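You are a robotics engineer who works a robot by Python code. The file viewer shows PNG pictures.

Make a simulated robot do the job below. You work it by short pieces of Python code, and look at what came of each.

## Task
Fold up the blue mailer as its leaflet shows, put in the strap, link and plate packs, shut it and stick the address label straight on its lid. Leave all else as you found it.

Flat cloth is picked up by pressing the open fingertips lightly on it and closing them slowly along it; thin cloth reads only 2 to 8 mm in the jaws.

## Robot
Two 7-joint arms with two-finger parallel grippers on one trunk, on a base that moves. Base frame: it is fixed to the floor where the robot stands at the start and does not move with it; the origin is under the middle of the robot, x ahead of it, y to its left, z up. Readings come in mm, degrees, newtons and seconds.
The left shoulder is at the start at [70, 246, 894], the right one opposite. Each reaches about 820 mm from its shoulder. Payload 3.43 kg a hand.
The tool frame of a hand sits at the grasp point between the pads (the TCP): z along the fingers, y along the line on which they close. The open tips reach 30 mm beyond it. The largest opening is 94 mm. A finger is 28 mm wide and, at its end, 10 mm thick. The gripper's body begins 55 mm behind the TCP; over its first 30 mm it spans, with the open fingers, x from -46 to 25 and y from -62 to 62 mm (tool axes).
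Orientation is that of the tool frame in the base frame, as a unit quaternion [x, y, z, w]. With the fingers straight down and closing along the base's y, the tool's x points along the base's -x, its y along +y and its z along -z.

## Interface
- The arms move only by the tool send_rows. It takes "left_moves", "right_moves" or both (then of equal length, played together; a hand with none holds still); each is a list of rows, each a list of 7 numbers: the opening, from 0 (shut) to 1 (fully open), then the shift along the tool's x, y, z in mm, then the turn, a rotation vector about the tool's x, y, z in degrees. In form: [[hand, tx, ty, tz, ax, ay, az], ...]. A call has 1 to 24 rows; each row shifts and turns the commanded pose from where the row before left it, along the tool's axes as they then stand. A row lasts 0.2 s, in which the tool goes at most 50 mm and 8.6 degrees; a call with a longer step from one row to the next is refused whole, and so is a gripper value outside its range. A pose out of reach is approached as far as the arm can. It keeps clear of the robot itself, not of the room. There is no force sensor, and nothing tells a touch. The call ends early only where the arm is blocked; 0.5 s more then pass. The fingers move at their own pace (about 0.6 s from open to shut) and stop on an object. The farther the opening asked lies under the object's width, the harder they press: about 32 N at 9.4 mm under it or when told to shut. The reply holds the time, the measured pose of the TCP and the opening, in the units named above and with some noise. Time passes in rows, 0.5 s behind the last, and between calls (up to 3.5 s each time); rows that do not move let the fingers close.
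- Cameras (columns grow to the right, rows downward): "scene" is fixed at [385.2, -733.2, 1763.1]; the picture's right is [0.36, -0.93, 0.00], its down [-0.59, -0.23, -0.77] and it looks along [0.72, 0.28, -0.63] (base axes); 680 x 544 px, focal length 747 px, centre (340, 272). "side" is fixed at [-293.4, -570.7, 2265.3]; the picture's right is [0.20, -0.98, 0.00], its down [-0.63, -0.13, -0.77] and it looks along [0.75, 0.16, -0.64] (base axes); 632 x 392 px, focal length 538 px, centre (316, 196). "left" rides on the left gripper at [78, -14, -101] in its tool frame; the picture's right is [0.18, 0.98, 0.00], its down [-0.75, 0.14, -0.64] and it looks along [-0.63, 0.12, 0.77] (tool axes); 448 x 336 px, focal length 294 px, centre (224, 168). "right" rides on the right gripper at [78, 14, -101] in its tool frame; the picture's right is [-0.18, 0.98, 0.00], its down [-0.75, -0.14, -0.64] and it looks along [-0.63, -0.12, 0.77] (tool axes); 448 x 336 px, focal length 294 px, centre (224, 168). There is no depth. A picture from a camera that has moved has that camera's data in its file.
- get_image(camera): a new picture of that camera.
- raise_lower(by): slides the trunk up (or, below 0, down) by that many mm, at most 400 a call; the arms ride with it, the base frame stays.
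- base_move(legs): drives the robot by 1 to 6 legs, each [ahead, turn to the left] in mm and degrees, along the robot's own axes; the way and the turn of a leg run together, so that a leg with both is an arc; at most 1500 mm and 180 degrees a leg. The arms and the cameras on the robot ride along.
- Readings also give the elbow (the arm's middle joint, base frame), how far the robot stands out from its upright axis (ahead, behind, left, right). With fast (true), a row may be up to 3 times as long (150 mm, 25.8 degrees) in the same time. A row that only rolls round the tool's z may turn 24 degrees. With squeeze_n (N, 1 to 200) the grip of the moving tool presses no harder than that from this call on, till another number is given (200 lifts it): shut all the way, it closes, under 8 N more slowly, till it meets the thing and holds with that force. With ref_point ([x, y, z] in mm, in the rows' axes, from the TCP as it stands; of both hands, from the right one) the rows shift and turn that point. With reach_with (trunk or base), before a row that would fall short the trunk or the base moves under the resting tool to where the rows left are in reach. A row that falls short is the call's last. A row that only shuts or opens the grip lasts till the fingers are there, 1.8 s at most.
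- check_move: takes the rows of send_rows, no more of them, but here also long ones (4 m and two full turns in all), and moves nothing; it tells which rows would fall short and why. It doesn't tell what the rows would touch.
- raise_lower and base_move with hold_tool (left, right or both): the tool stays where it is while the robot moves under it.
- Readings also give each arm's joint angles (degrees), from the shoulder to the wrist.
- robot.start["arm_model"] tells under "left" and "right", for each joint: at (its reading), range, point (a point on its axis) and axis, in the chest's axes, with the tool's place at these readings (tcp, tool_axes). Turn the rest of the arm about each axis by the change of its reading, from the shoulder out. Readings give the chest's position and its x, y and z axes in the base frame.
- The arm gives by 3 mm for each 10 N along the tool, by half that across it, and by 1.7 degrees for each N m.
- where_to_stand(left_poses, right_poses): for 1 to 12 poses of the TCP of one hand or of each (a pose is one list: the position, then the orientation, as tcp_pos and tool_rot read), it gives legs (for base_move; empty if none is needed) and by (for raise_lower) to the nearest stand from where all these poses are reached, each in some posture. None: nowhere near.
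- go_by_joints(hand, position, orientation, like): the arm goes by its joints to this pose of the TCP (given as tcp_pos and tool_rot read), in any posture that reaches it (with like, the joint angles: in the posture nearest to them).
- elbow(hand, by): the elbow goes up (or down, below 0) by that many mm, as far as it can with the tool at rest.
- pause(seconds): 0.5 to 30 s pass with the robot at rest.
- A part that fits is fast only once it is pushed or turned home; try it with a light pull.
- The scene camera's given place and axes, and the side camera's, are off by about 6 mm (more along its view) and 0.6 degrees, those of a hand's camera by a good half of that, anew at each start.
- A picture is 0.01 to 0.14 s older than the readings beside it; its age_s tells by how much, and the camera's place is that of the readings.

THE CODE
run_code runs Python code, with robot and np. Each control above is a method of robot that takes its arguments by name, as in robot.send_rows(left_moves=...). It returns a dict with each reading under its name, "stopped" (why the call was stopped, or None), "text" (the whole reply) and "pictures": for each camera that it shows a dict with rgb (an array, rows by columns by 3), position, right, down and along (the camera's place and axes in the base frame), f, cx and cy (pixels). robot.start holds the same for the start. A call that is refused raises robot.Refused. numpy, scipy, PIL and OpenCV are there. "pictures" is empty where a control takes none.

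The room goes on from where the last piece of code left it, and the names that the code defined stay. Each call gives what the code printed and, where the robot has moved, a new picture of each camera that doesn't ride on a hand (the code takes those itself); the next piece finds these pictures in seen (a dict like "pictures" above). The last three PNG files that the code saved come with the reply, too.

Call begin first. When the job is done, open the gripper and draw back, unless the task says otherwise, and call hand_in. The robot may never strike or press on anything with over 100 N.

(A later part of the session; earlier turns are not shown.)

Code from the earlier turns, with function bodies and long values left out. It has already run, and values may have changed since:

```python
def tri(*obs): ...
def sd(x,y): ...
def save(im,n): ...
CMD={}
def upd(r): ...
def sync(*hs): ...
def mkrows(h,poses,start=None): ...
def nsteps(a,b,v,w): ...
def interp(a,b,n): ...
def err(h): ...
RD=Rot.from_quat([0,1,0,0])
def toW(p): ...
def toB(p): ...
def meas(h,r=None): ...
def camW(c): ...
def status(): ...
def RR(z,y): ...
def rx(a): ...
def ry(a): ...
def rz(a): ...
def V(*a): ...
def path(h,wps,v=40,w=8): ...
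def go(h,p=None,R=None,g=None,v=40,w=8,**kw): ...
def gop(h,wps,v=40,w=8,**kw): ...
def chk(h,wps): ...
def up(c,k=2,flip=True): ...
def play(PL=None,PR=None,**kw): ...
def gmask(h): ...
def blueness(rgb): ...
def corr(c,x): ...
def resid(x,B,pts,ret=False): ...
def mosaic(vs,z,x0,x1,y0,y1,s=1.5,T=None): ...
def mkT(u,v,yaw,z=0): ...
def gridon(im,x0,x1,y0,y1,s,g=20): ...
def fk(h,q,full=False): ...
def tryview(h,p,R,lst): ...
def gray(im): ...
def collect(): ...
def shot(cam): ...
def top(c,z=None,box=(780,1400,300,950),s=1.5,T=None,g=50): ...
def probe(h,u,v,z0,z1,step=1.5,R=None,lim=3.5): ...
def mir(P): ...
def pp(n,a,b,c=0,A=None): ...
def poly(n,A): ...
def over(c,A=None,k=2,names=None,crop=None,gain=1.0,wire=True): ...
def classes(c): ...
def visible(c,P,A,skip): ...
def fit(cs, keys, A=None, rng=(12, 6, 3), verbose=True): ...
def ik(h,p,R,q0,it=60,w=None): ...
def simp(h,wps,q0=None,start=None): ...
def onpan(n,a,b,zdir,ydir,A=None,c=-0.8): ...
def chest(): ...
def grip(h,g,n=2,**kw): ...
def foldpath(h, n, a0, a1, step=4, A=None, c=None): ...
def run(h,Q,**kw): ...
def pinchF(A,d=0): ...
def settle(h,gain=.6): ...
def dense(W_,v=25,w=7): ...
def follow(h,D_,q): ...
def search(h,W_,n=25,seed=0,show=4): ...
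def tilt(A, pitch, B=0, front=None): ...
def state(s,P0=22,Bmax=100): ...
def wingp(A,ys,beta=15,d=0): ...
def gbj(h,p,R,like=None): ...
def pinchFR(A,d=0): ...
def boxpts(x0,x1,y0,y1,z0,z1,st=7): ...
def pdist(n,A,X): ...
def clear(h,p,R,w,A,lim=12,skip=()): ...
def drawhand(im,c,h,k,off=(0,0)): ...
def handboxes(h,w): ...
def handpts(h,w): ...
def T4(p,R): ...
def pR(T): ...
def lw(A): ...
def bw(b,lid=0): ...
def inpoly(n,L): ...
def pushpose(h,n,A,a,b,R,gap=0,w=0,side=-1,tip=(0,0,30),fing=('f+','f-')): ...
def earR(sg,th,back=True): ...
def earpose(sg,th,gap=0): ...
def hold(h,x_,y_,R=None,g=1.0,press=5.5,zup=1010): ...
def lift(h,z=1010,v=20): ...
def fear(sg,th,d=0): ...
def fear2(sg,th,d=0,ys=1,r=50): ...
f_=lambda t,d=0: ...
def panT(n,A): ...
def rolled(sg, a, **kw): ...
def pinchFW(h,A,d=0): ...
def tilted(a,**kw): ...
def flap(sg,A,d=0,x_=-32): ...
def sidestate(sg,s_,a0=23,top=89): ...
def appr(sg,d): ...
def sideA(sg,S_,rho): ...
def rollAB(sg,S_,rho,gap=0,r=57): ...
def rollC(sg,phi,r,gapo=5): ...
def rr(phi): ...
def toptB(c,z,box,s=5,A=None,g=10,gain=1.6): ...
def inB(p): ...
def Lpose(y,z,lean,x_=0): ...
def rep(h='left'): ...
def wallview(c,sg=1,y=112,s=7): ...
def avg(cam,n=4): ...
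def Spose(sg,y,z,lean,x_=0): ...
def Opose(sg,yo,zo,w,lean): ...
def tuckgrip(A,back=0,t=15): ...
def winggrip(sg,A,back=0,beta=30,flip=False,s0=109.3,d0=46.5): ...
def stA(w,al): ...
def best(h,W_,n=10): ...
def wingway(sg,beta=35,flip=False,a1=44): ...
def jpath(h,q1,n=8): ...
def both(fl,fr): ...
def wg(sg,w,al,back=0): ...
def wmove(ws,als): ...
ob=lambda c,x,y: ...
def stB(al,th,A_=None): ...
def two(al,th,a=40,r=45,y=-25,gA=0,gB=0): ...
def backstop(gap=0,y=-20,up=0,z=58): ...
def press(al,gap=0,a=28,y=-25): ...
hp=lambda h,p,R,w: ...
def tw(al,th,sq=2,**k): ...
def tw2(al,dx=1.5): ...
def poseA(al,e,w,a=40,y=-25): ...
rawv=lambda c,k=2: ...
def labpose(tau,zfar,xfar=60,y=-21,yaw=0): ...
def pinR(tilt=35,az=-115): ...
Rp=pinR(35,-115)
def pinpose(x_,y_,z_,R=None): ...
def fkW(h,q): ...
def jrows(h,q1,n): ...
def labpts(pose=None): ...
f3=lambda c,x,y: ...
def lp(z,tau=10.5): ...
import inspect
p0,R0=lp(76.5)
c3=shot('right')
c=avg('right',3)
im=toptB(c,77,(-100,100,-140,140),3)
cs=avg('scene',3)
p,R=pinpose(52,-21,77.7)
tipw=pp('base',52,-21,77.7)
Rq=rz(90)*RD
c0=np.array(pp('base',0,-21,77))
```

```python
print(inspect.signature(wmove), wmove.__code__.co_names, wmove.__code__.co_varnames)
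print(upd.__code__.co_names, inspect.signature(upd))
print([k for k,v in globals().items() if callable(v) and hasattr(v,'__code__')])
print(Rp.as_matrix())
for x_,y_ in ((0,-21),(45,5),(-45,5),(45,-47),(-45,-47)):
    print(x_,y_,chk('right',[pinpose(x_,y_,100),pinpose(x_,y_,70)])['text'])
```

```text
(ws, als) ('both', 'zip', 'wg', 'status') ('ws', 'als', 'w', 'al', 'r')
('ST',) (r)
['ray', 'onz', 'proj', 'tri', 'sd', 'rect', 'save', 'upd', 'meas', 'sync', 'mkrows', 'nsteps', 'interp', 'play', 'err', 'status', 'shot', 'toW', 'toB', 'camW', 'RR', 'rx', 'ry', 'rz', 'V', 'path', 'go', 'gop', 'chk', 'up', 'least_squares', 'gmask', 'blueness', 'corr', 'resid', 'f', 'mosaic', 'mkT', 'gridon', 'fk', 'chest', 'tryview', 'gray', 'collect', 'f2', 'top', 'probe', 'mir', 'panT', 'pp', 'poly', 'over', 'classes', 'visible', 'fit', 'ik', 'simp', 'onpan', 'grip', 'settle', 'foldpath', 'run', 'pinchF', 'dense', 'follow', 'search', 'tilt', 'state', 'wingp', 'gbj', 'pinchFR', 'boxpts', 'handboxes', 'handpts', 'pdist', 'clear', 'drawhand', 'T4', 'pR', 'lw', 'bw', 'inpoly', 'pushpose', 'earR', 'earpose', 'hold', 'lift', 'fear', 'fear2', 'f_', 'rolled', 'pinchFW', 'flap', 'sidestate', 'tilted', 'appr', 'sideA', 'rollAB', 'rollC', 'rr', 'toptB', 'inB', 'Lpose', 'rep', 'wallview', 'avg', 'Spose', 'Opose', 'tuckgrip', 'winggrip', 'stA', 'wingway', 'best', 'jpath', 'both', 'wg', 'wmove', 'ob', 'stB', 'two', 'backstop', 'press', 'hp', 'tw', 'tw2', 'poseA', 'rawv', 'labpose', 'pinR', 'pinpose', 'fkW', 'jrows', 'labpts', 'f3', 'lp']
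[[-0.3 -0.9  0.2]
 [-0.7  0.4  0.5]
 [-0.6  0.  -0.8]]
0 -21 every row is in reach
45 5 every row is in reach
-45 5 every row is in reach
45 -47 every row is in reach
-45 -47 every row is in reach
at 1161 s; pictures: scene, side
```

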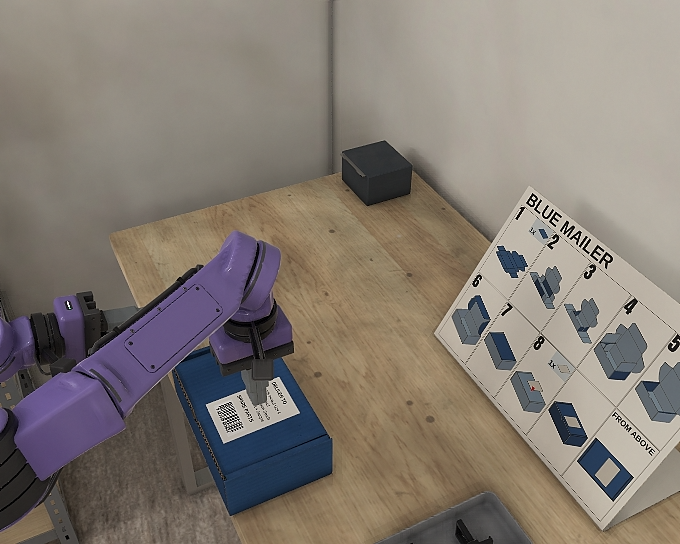

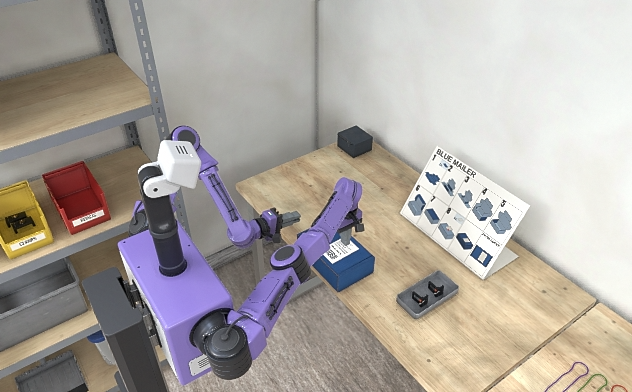

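```python
p,R=pinpose(0,-21,125); go('right',p,R,g=0,v=20,w=6)
p,R=pinpose(0,-21,85); go('right',p,R,v=15)
def tipB():
    p,R=meas('right'); return np.array(inB(p+R.apply([14,0,30])))
print(tipB())
for z in (80,78,77,76,75,74,73,72):
    p,R=pinpose(0,-21,z); go('right',p,R,v=3)
    t=tipB(); print(z,np.round(t,1),'give %.1f'%(t[2]-z))
    if t[2]-z>4 or t[2]<73: break
c3=shot('right'); save(c3['rgb'],'c.png')
```

```text
[ -0.2 -20.9  84.5]
80 [ -0.4 -19.9  81.8] give 1.8
78 [ -0.  -19.3  78.8] give 0.8
77 [ -0.6 -20.   78.1] give 1.1
76 [ -0.6 -19.9  77.9] give 1.9
75 [ -1.4 -19.7  77.8] give 2.8
74 [ -1.5 -19.9  77.8] give 3.8
73 [ -1.6 -20.   77.6] give 4.6
at 1167 s; pictures: scene, side, c.png
```

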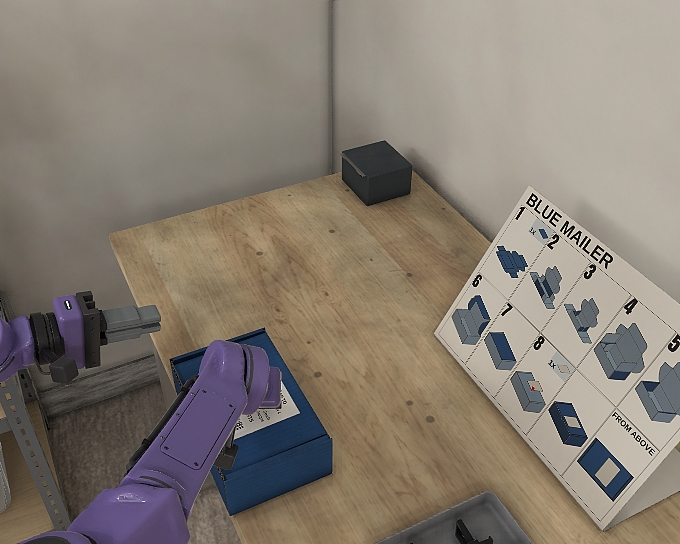

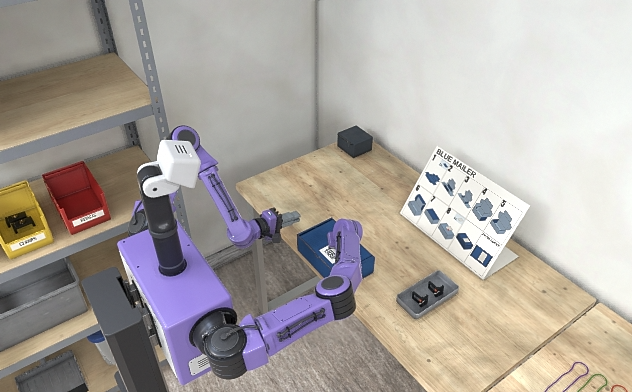

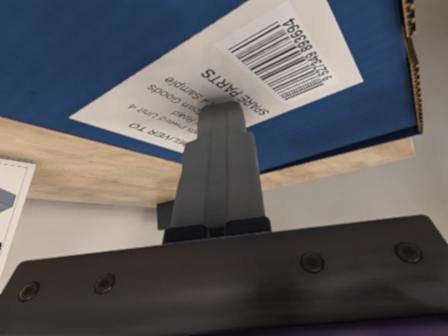

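```python
r=robot.pause(seconds=2); upd(r)
def dab(x_,y_,give=4.2,hold=1.5):
    p,R=pinpose(x_,y_,88); go('right',p,R,v=15)
    p,R=pinpose(x_,y_,79); go('right',p,R,v=4)
    z=75
    while True:
        p,R=pinpose(x_,y_,z); go('right',p,R,v=2)
        t=tipB()
        if t[2]-z>give or t[2]<73 or z<=69: break
        z-=max(0.7,min(2,give+0.3-(t[2]-z)))
    upd(robot.pause(seconds=hold))
    t=tipB(); print((x_,y_),round(z,1),np.round(t,1),'give %.1f'%(t[2]-z))
    p,R=pinpose(x_,y_,88); go('right',p,R,v=5)
p,R=pinpose(0,-21,88); go('right',p,R,v=4)
for xy in ((44,-47),(44,5),(0,5),(-44,5),(-44,-47),(0,-47)):
    dab(*xy)
c3=shot('right'); save(c3['rgb'],'c.png')
```

```text
(44, -47) 73.1 [ 44.1 -45.4  77.4] give 4.3
(44, 5) 74.3 [43.2  7.7 79. ] give 4.7
(0, 5) 73 [ 0.9  6.6 77.2] give 4.2
(-44, 5) 70.2 [-43.3   7.3  74.4] give 4.2
(-44, -47) 71.6 [-44.6 -44.9  75.8] give 4.2
(0, -47) 72.3 [  0.1 -43.3  76.7] give 4.4
at 1209 s; pictures: scene, side, c.png
```

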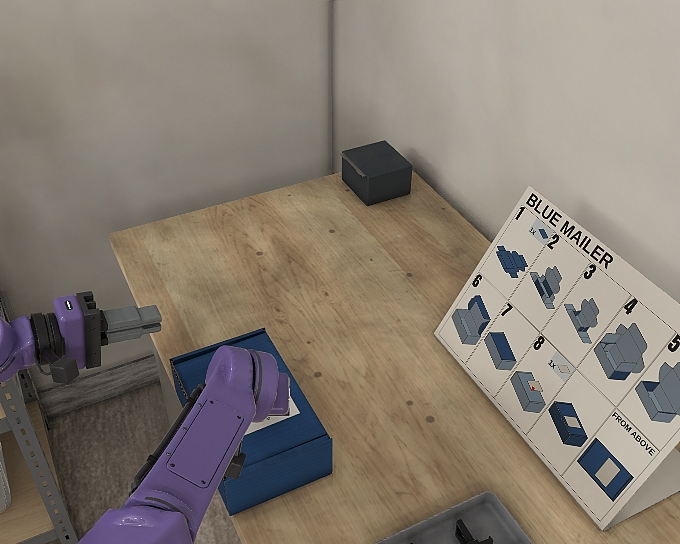

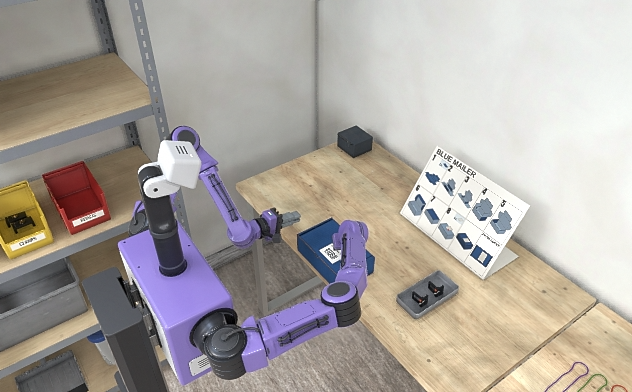

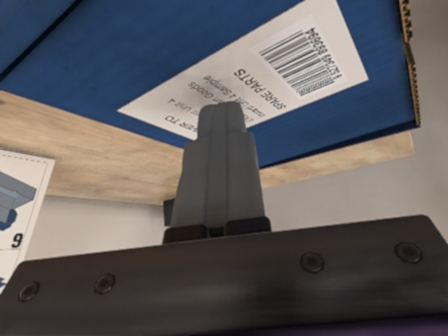

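```python
import cv2
def look():
    p,R=CMD['right']
    go('right',p+np.array([0,0,40]),R,v=20)
    go('right',np.array([975,322,1055.]),rz(90)*RD,g=1,v=30,w=8)
    upd(robot.pause(seconds=0.7))
    return avg('right',4)
def labmeas(c,s=4):
    # plane of lid: z=77+0.03*x
    xs=np.arange(100,-100,-1/s); ys=np.arange(140,-140,-1/s)
    X,Y=np.meshgrid(xs,ys,indexing='ij')
    o=np.array(pp('base',0,0,0)); ex=np.array(pp('base',1,0,0))-o; ey=np.array(pp('base',0,1,0))-o
    P=o+X[...,None]*ex+Y[...,None]*ey; P[...,2]+=77+0.03*X
    d=P-np.array(c['position'])
    zc=d@np.array(c['along']); U=c['cx']+c['f']*(d@np.array(c['right']))/zc; Vv=c['cy']+c['f']*(d@np.array(c['down']))/zc
    im=cv2.remap(np.asarray(c['rgb']).astype(np.float32),U.astype(np.float32),Vv.astype(np.float32),cv2.INTER_LINEAR)
    return im,xs,ys
cA=look()
print({k:(v if k!='rgb' else 0) for k,v in cA.items()})
imA,xs,ys=labmeas(cA); save(np.clip(imA,0,255).astype(np.uint8),'a.png')
```

```text
{'position': array([ 962.9,  250.3, 1156. ]), 'right': array([-1. ,  0.2, -0. ]), 'down': array([0.1, 0.8, 0.6]), 'along': array([ 0.1,  0.6, -0.8]), 'f': 294.5, 'cx': 224.0, 'cy': 168.0, 'age_s': 0.043, 'rgb': 0, 'name': 'right'}
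at 1212 s; pictures: scene, side, a.png
```

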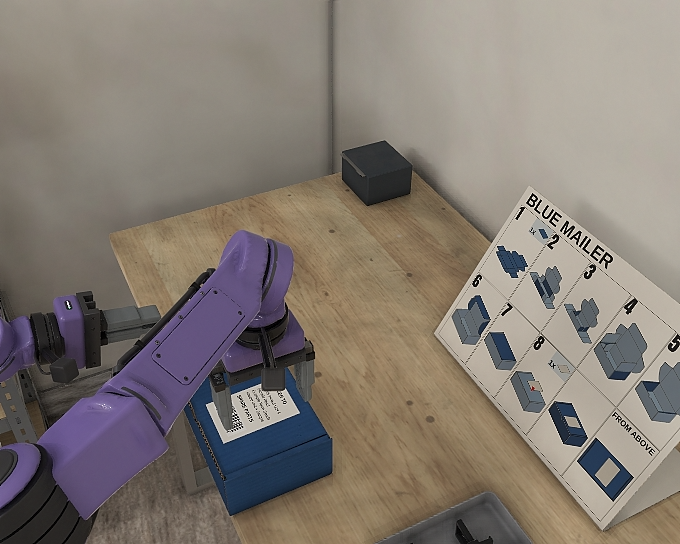

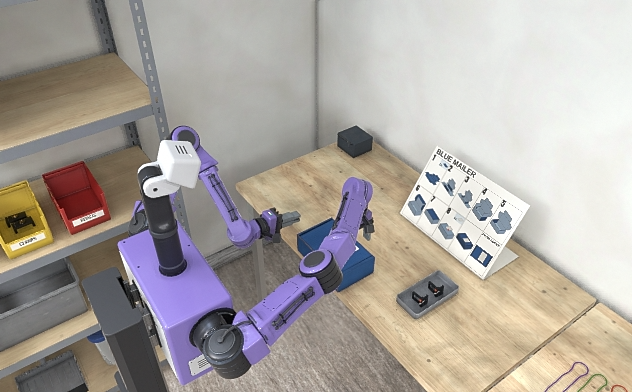

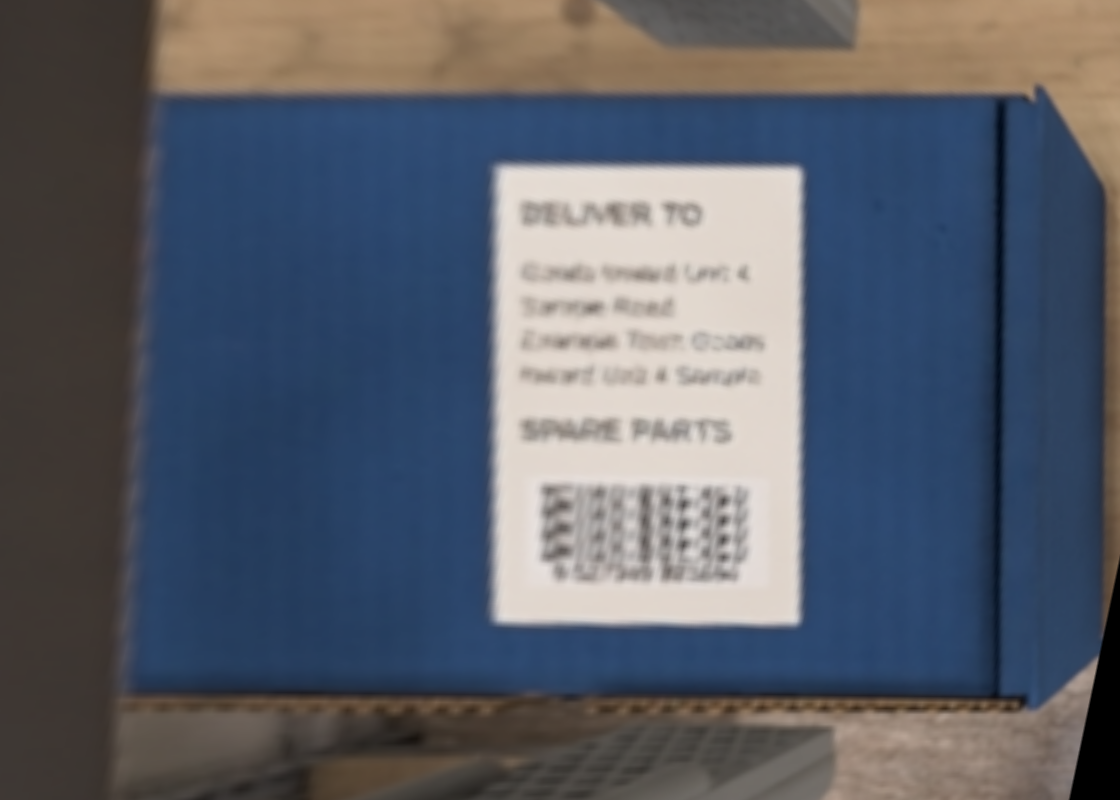

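```python
def edges(im):
    g=im[...,0]
    row=g[440:470].mean(0); 
    d=np.gradient(row)
    l=np.argmax(d[440:560])+440; r_=np.argmin(d[750:860])+750
    b=im[440:470,:,2].mean(0); s=np.argmin(b[950:1025])+950
    col=g[:,770:790].mean(1); dc=np.gradient(col)
    t=np.argmax(dc[130:220])+130; bo=np.argmin(dc[590:660])+590; e=np.argmin(dc[70:130])+70
    return dict(left=l/4,right=r_/4,seam=s/4,right_margin=(s-r_)/4,back_margin=(t-e)/4,len=(bo-t)/4,back=e/4)
print(edges(imA))
p,R=pinpose(0,-21,125); go('right',p,R,g=0,v=20,w=6)
p,R=pinpose(0,-21,85); go('right',p,R,v=15)
p,R=pinpose(0,-21,79); go('right',p,R,v=3)
p,R=pinpose(0,-21,75.7); go('right',p,R,v=2); print(np.round(tipB(),1))
p,R=pinpose(0,-27,75.7); go('right',p,R,v=1.5); print(np.round(tipB(),1))
p,R=pinpose(0,-27,88); go('right',p,R,v=4)
cB_=look(); imB,_,_=labmeas(cB_); print(edges(imB)); save(np.clip(imB,0,255).astype(np.uint8),'a.png')
```

```text
{'left': np.float64(123.5), 'right': np.float64(200.0), 'seam': np.float64(249.25), 'right_margin': np.float64(49.25), 'back_margin': np.float64(18.0), 'len': np.float64(114.75), 'back': np.float64(23.5)}
[  1.3 -18.1  78.2]
[  0.3 -22.9  77.2]
{'left': np.float64(122.25), 'right': np.float64(199.5), 'seam': np.float64(249.0), 'right_margin': np.float64(49.5), 'back_margin': np.float64(18.0), 'len': np.float64(115.75), 'back': np.float64(24.0)}
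at 1223 s; pictures: scene, side, a.png
```

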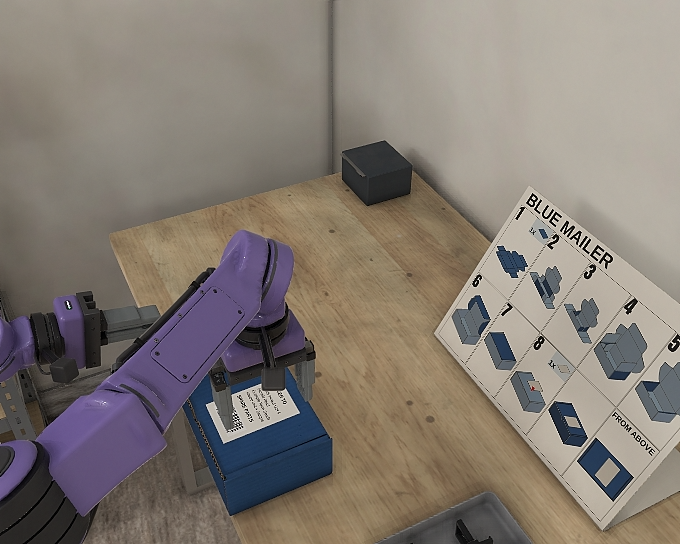

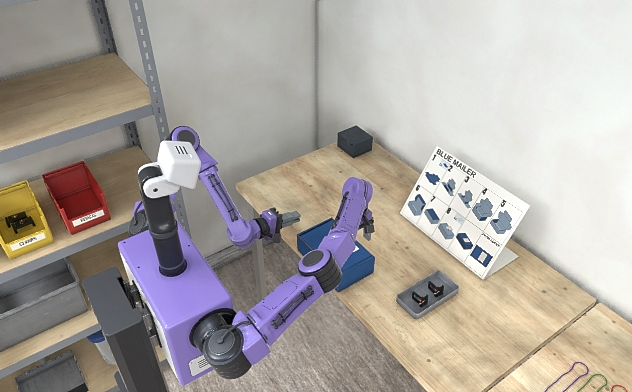

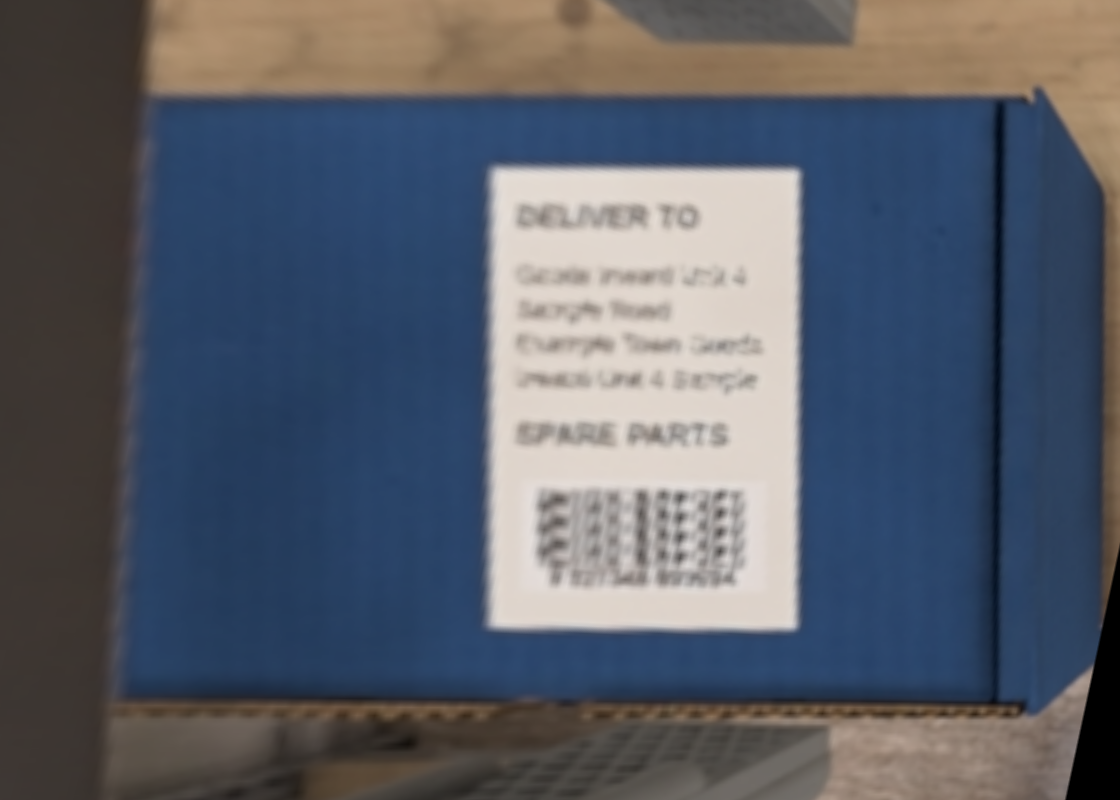

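```python
pl_,Rl_=CMD['left']
print(chk('left',[(np.array([880,640,1110.]),Rl_)])['text'])
print(chk('right',[(np.array([950,200,1110.]),rz(45)*RD),(np.array([930,60,1110.]),RD)])['text'])
gop('right',[(np.array([950,200,1110.]),rz(45)*RD),(np.array([930,60,1110.]),RD)],v=30,w=8)
go('left',np.array([900,600,1090.]),Rl_,g=1,v=20)
upd(robot.pause(seconds=3))
status()
cs=avg('scene',4)
from PIL import Image
im=np.asarray(cs['rgb']).astype(np.uint8)
save(np.array(Image.fromarray(im[300:540,140:380]).resize((960,960),Image.BICUBIC)),'a.png')
save(np.array(Image.fromarray(im[280:544,420:680]).resize((1040,1056),Image.BICUBIC)),'b.png')
save(np.asarray(robot.start['pictures']['side']['rgb']),'c.png')
```

```text
every row is in reach
every row is in reach
left [ 897.9  598.7 1091.4] w 94.3 err [-2.1 -1.3  1.4] [ 0.4 -0.3  0.1] q [146, 58, 17, 136, -22, 71, 13] elb [ 542.7  823.9 1309.1]
right [ 930.1   62.8 1113.1] w 94.1 err [0.1 2.8 3.1] [-0.4 -0.2  0.1] q [130, 36, 46, 79, -26, -98, 57] elb [ 620.1  -62.8 1334.6]
base [356.7 338.6] -0.6 chest [ 353.9  337.1 1189.2] t 1230.9
at 1231 s; pictures: scene, side, a.png, b.png, c.png
```

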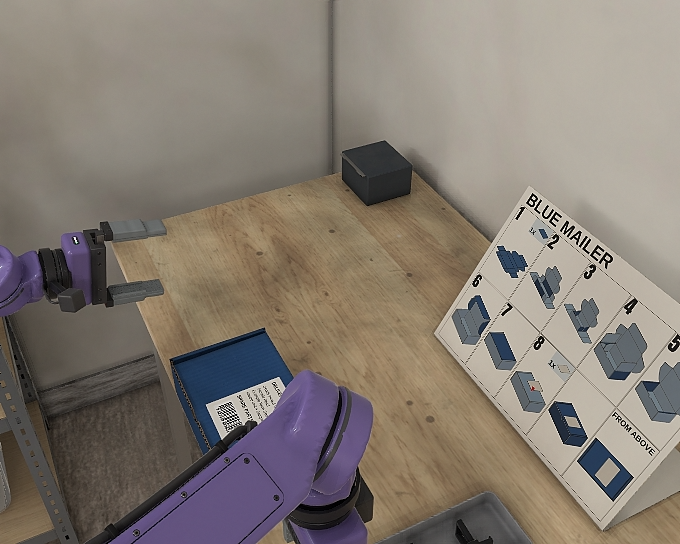

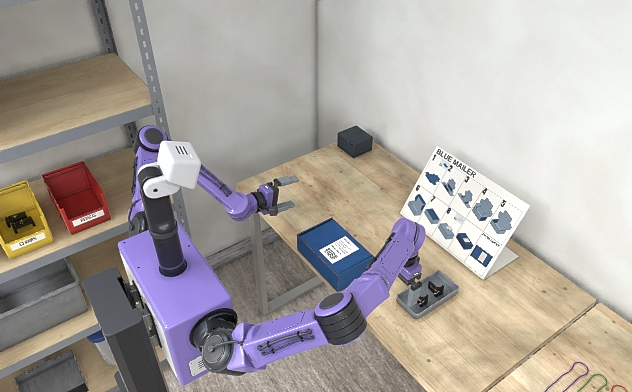

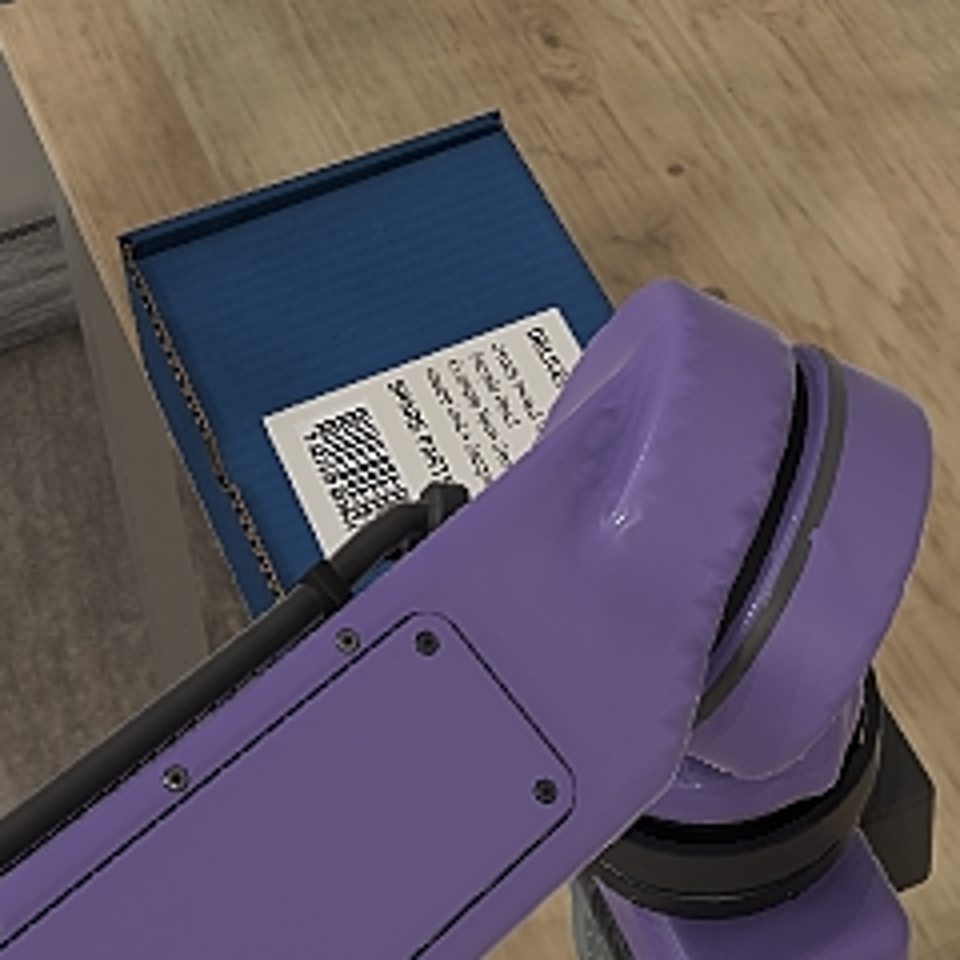

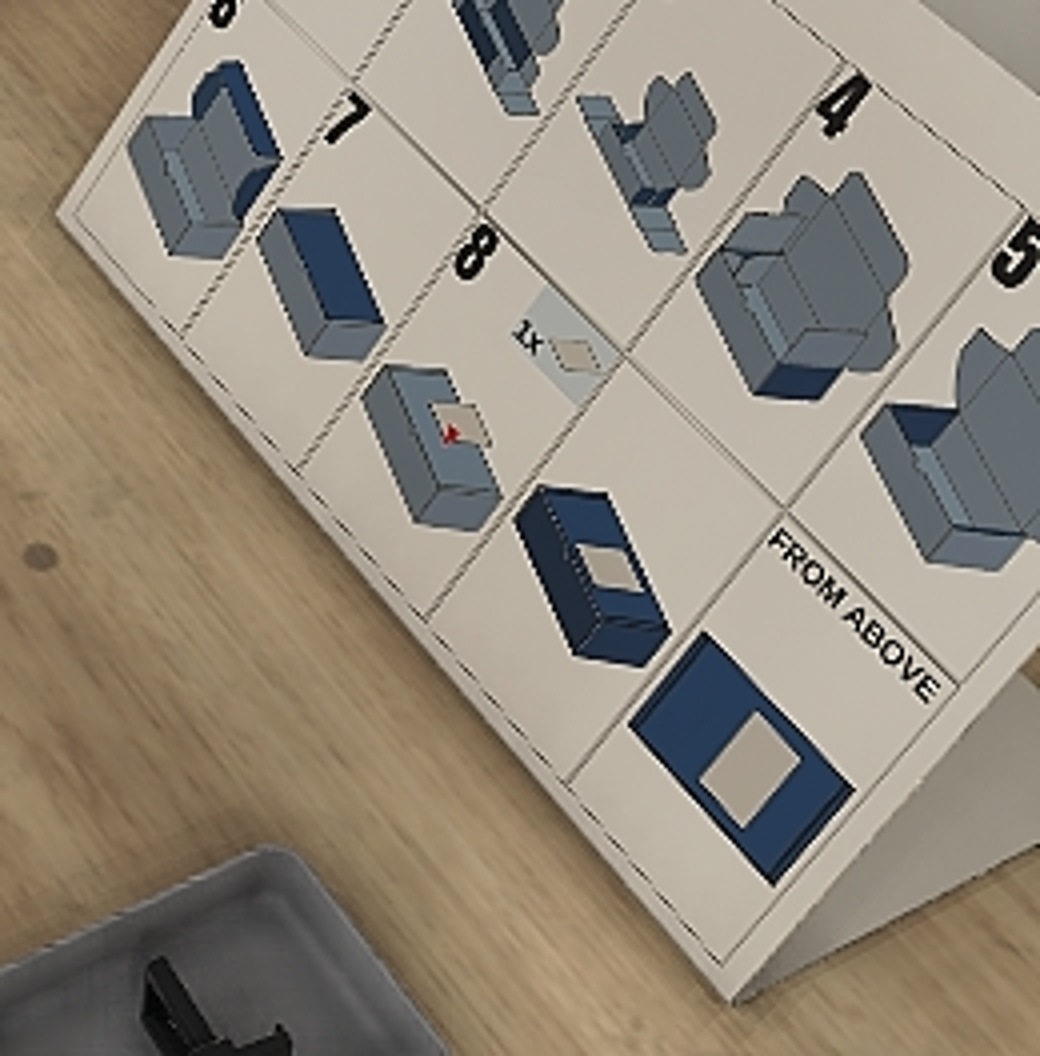

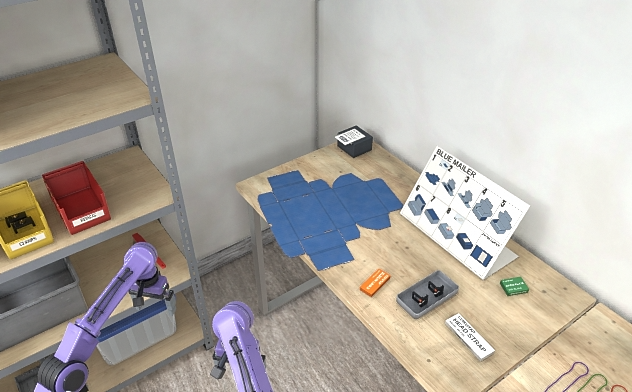

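```python
print(chk('right',[(np.array([850,-120,1110.]),RD)])['text'])
go('right',np.array([850,-120,1110.]),RD,v=30)
upd(robot.pause(seconds=2))
status()
cs=avg('scene',4); im=np.asarray(cs['rgb']).astype(np.uint8)
save(np.array(Image.fromarray(im[300:540,140:380]).resize((960,960),Image.BICUBIC)),'a.png')
```

```text
every row is in reach
left [ 897.9  598.5 1091.5] w 94.3 err [-2.1 -1.5  1.5] [ 0.4 -0.3  0.1] q [145, 57, 17, 136, -22, 71, 13] elb [ 546.7  819.8 1310.6]
right [ 851.8 -116.  1114.9] w 94.1 err [1.8 4.  4.9] [-0.3 -0.1 -0. ] q [144, 65, 39, 88, -34, -111, 49] elb [ 516.4 -167.4 1290.2]
base [356.7 338.6] -0.6 chest [ 353.9  337.8 1190.5] t 1234.9
at 1235 s; pictures: scene, side, a.png
```

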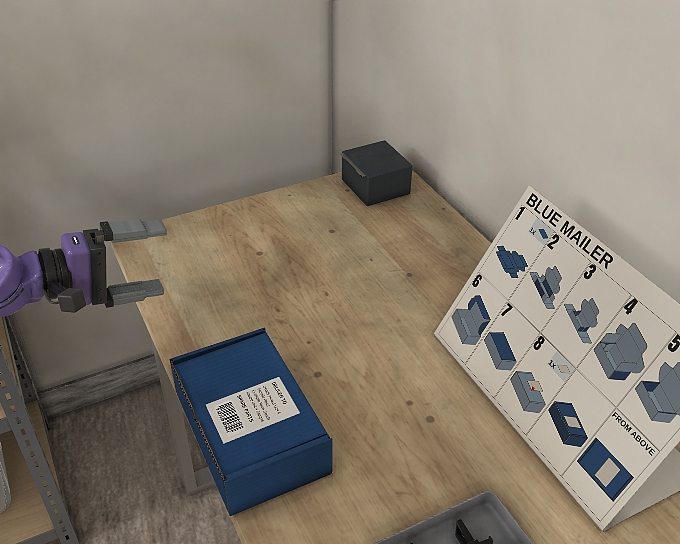

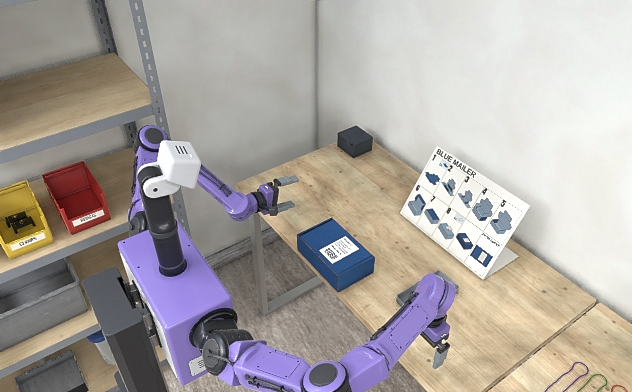

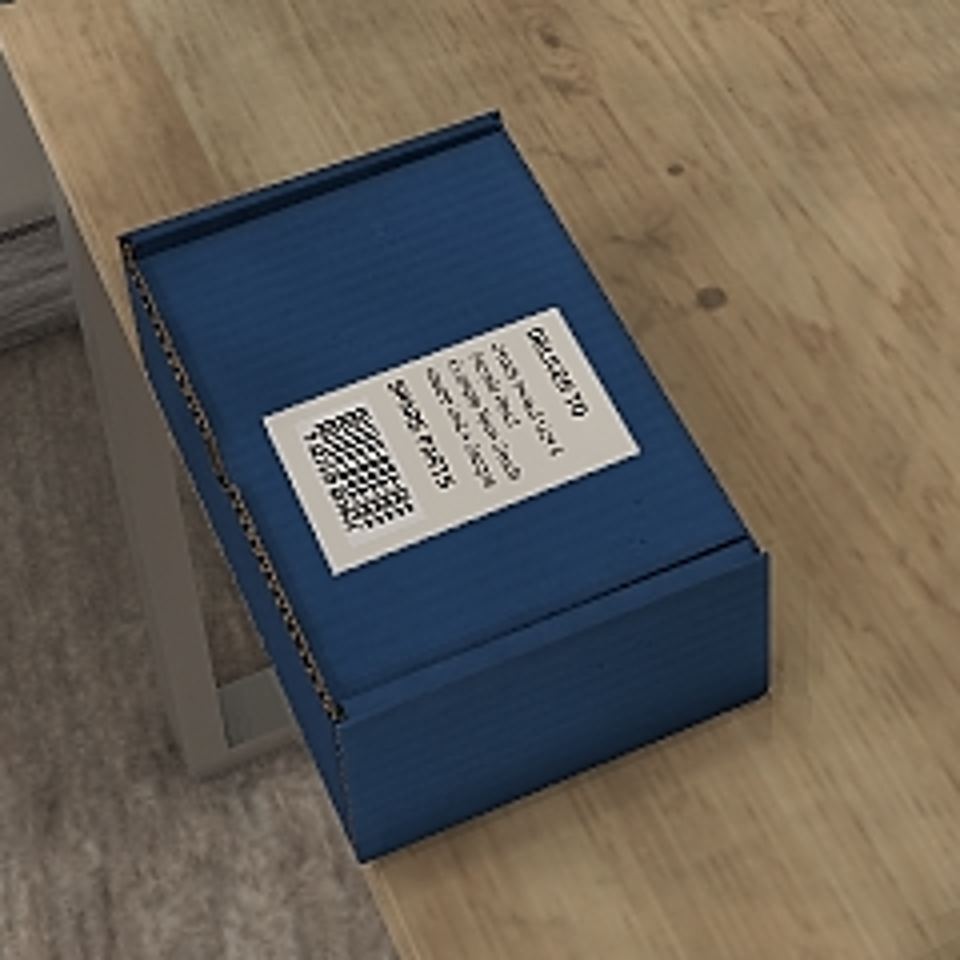

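Request:
hand_in()

```text
Handed in.
```

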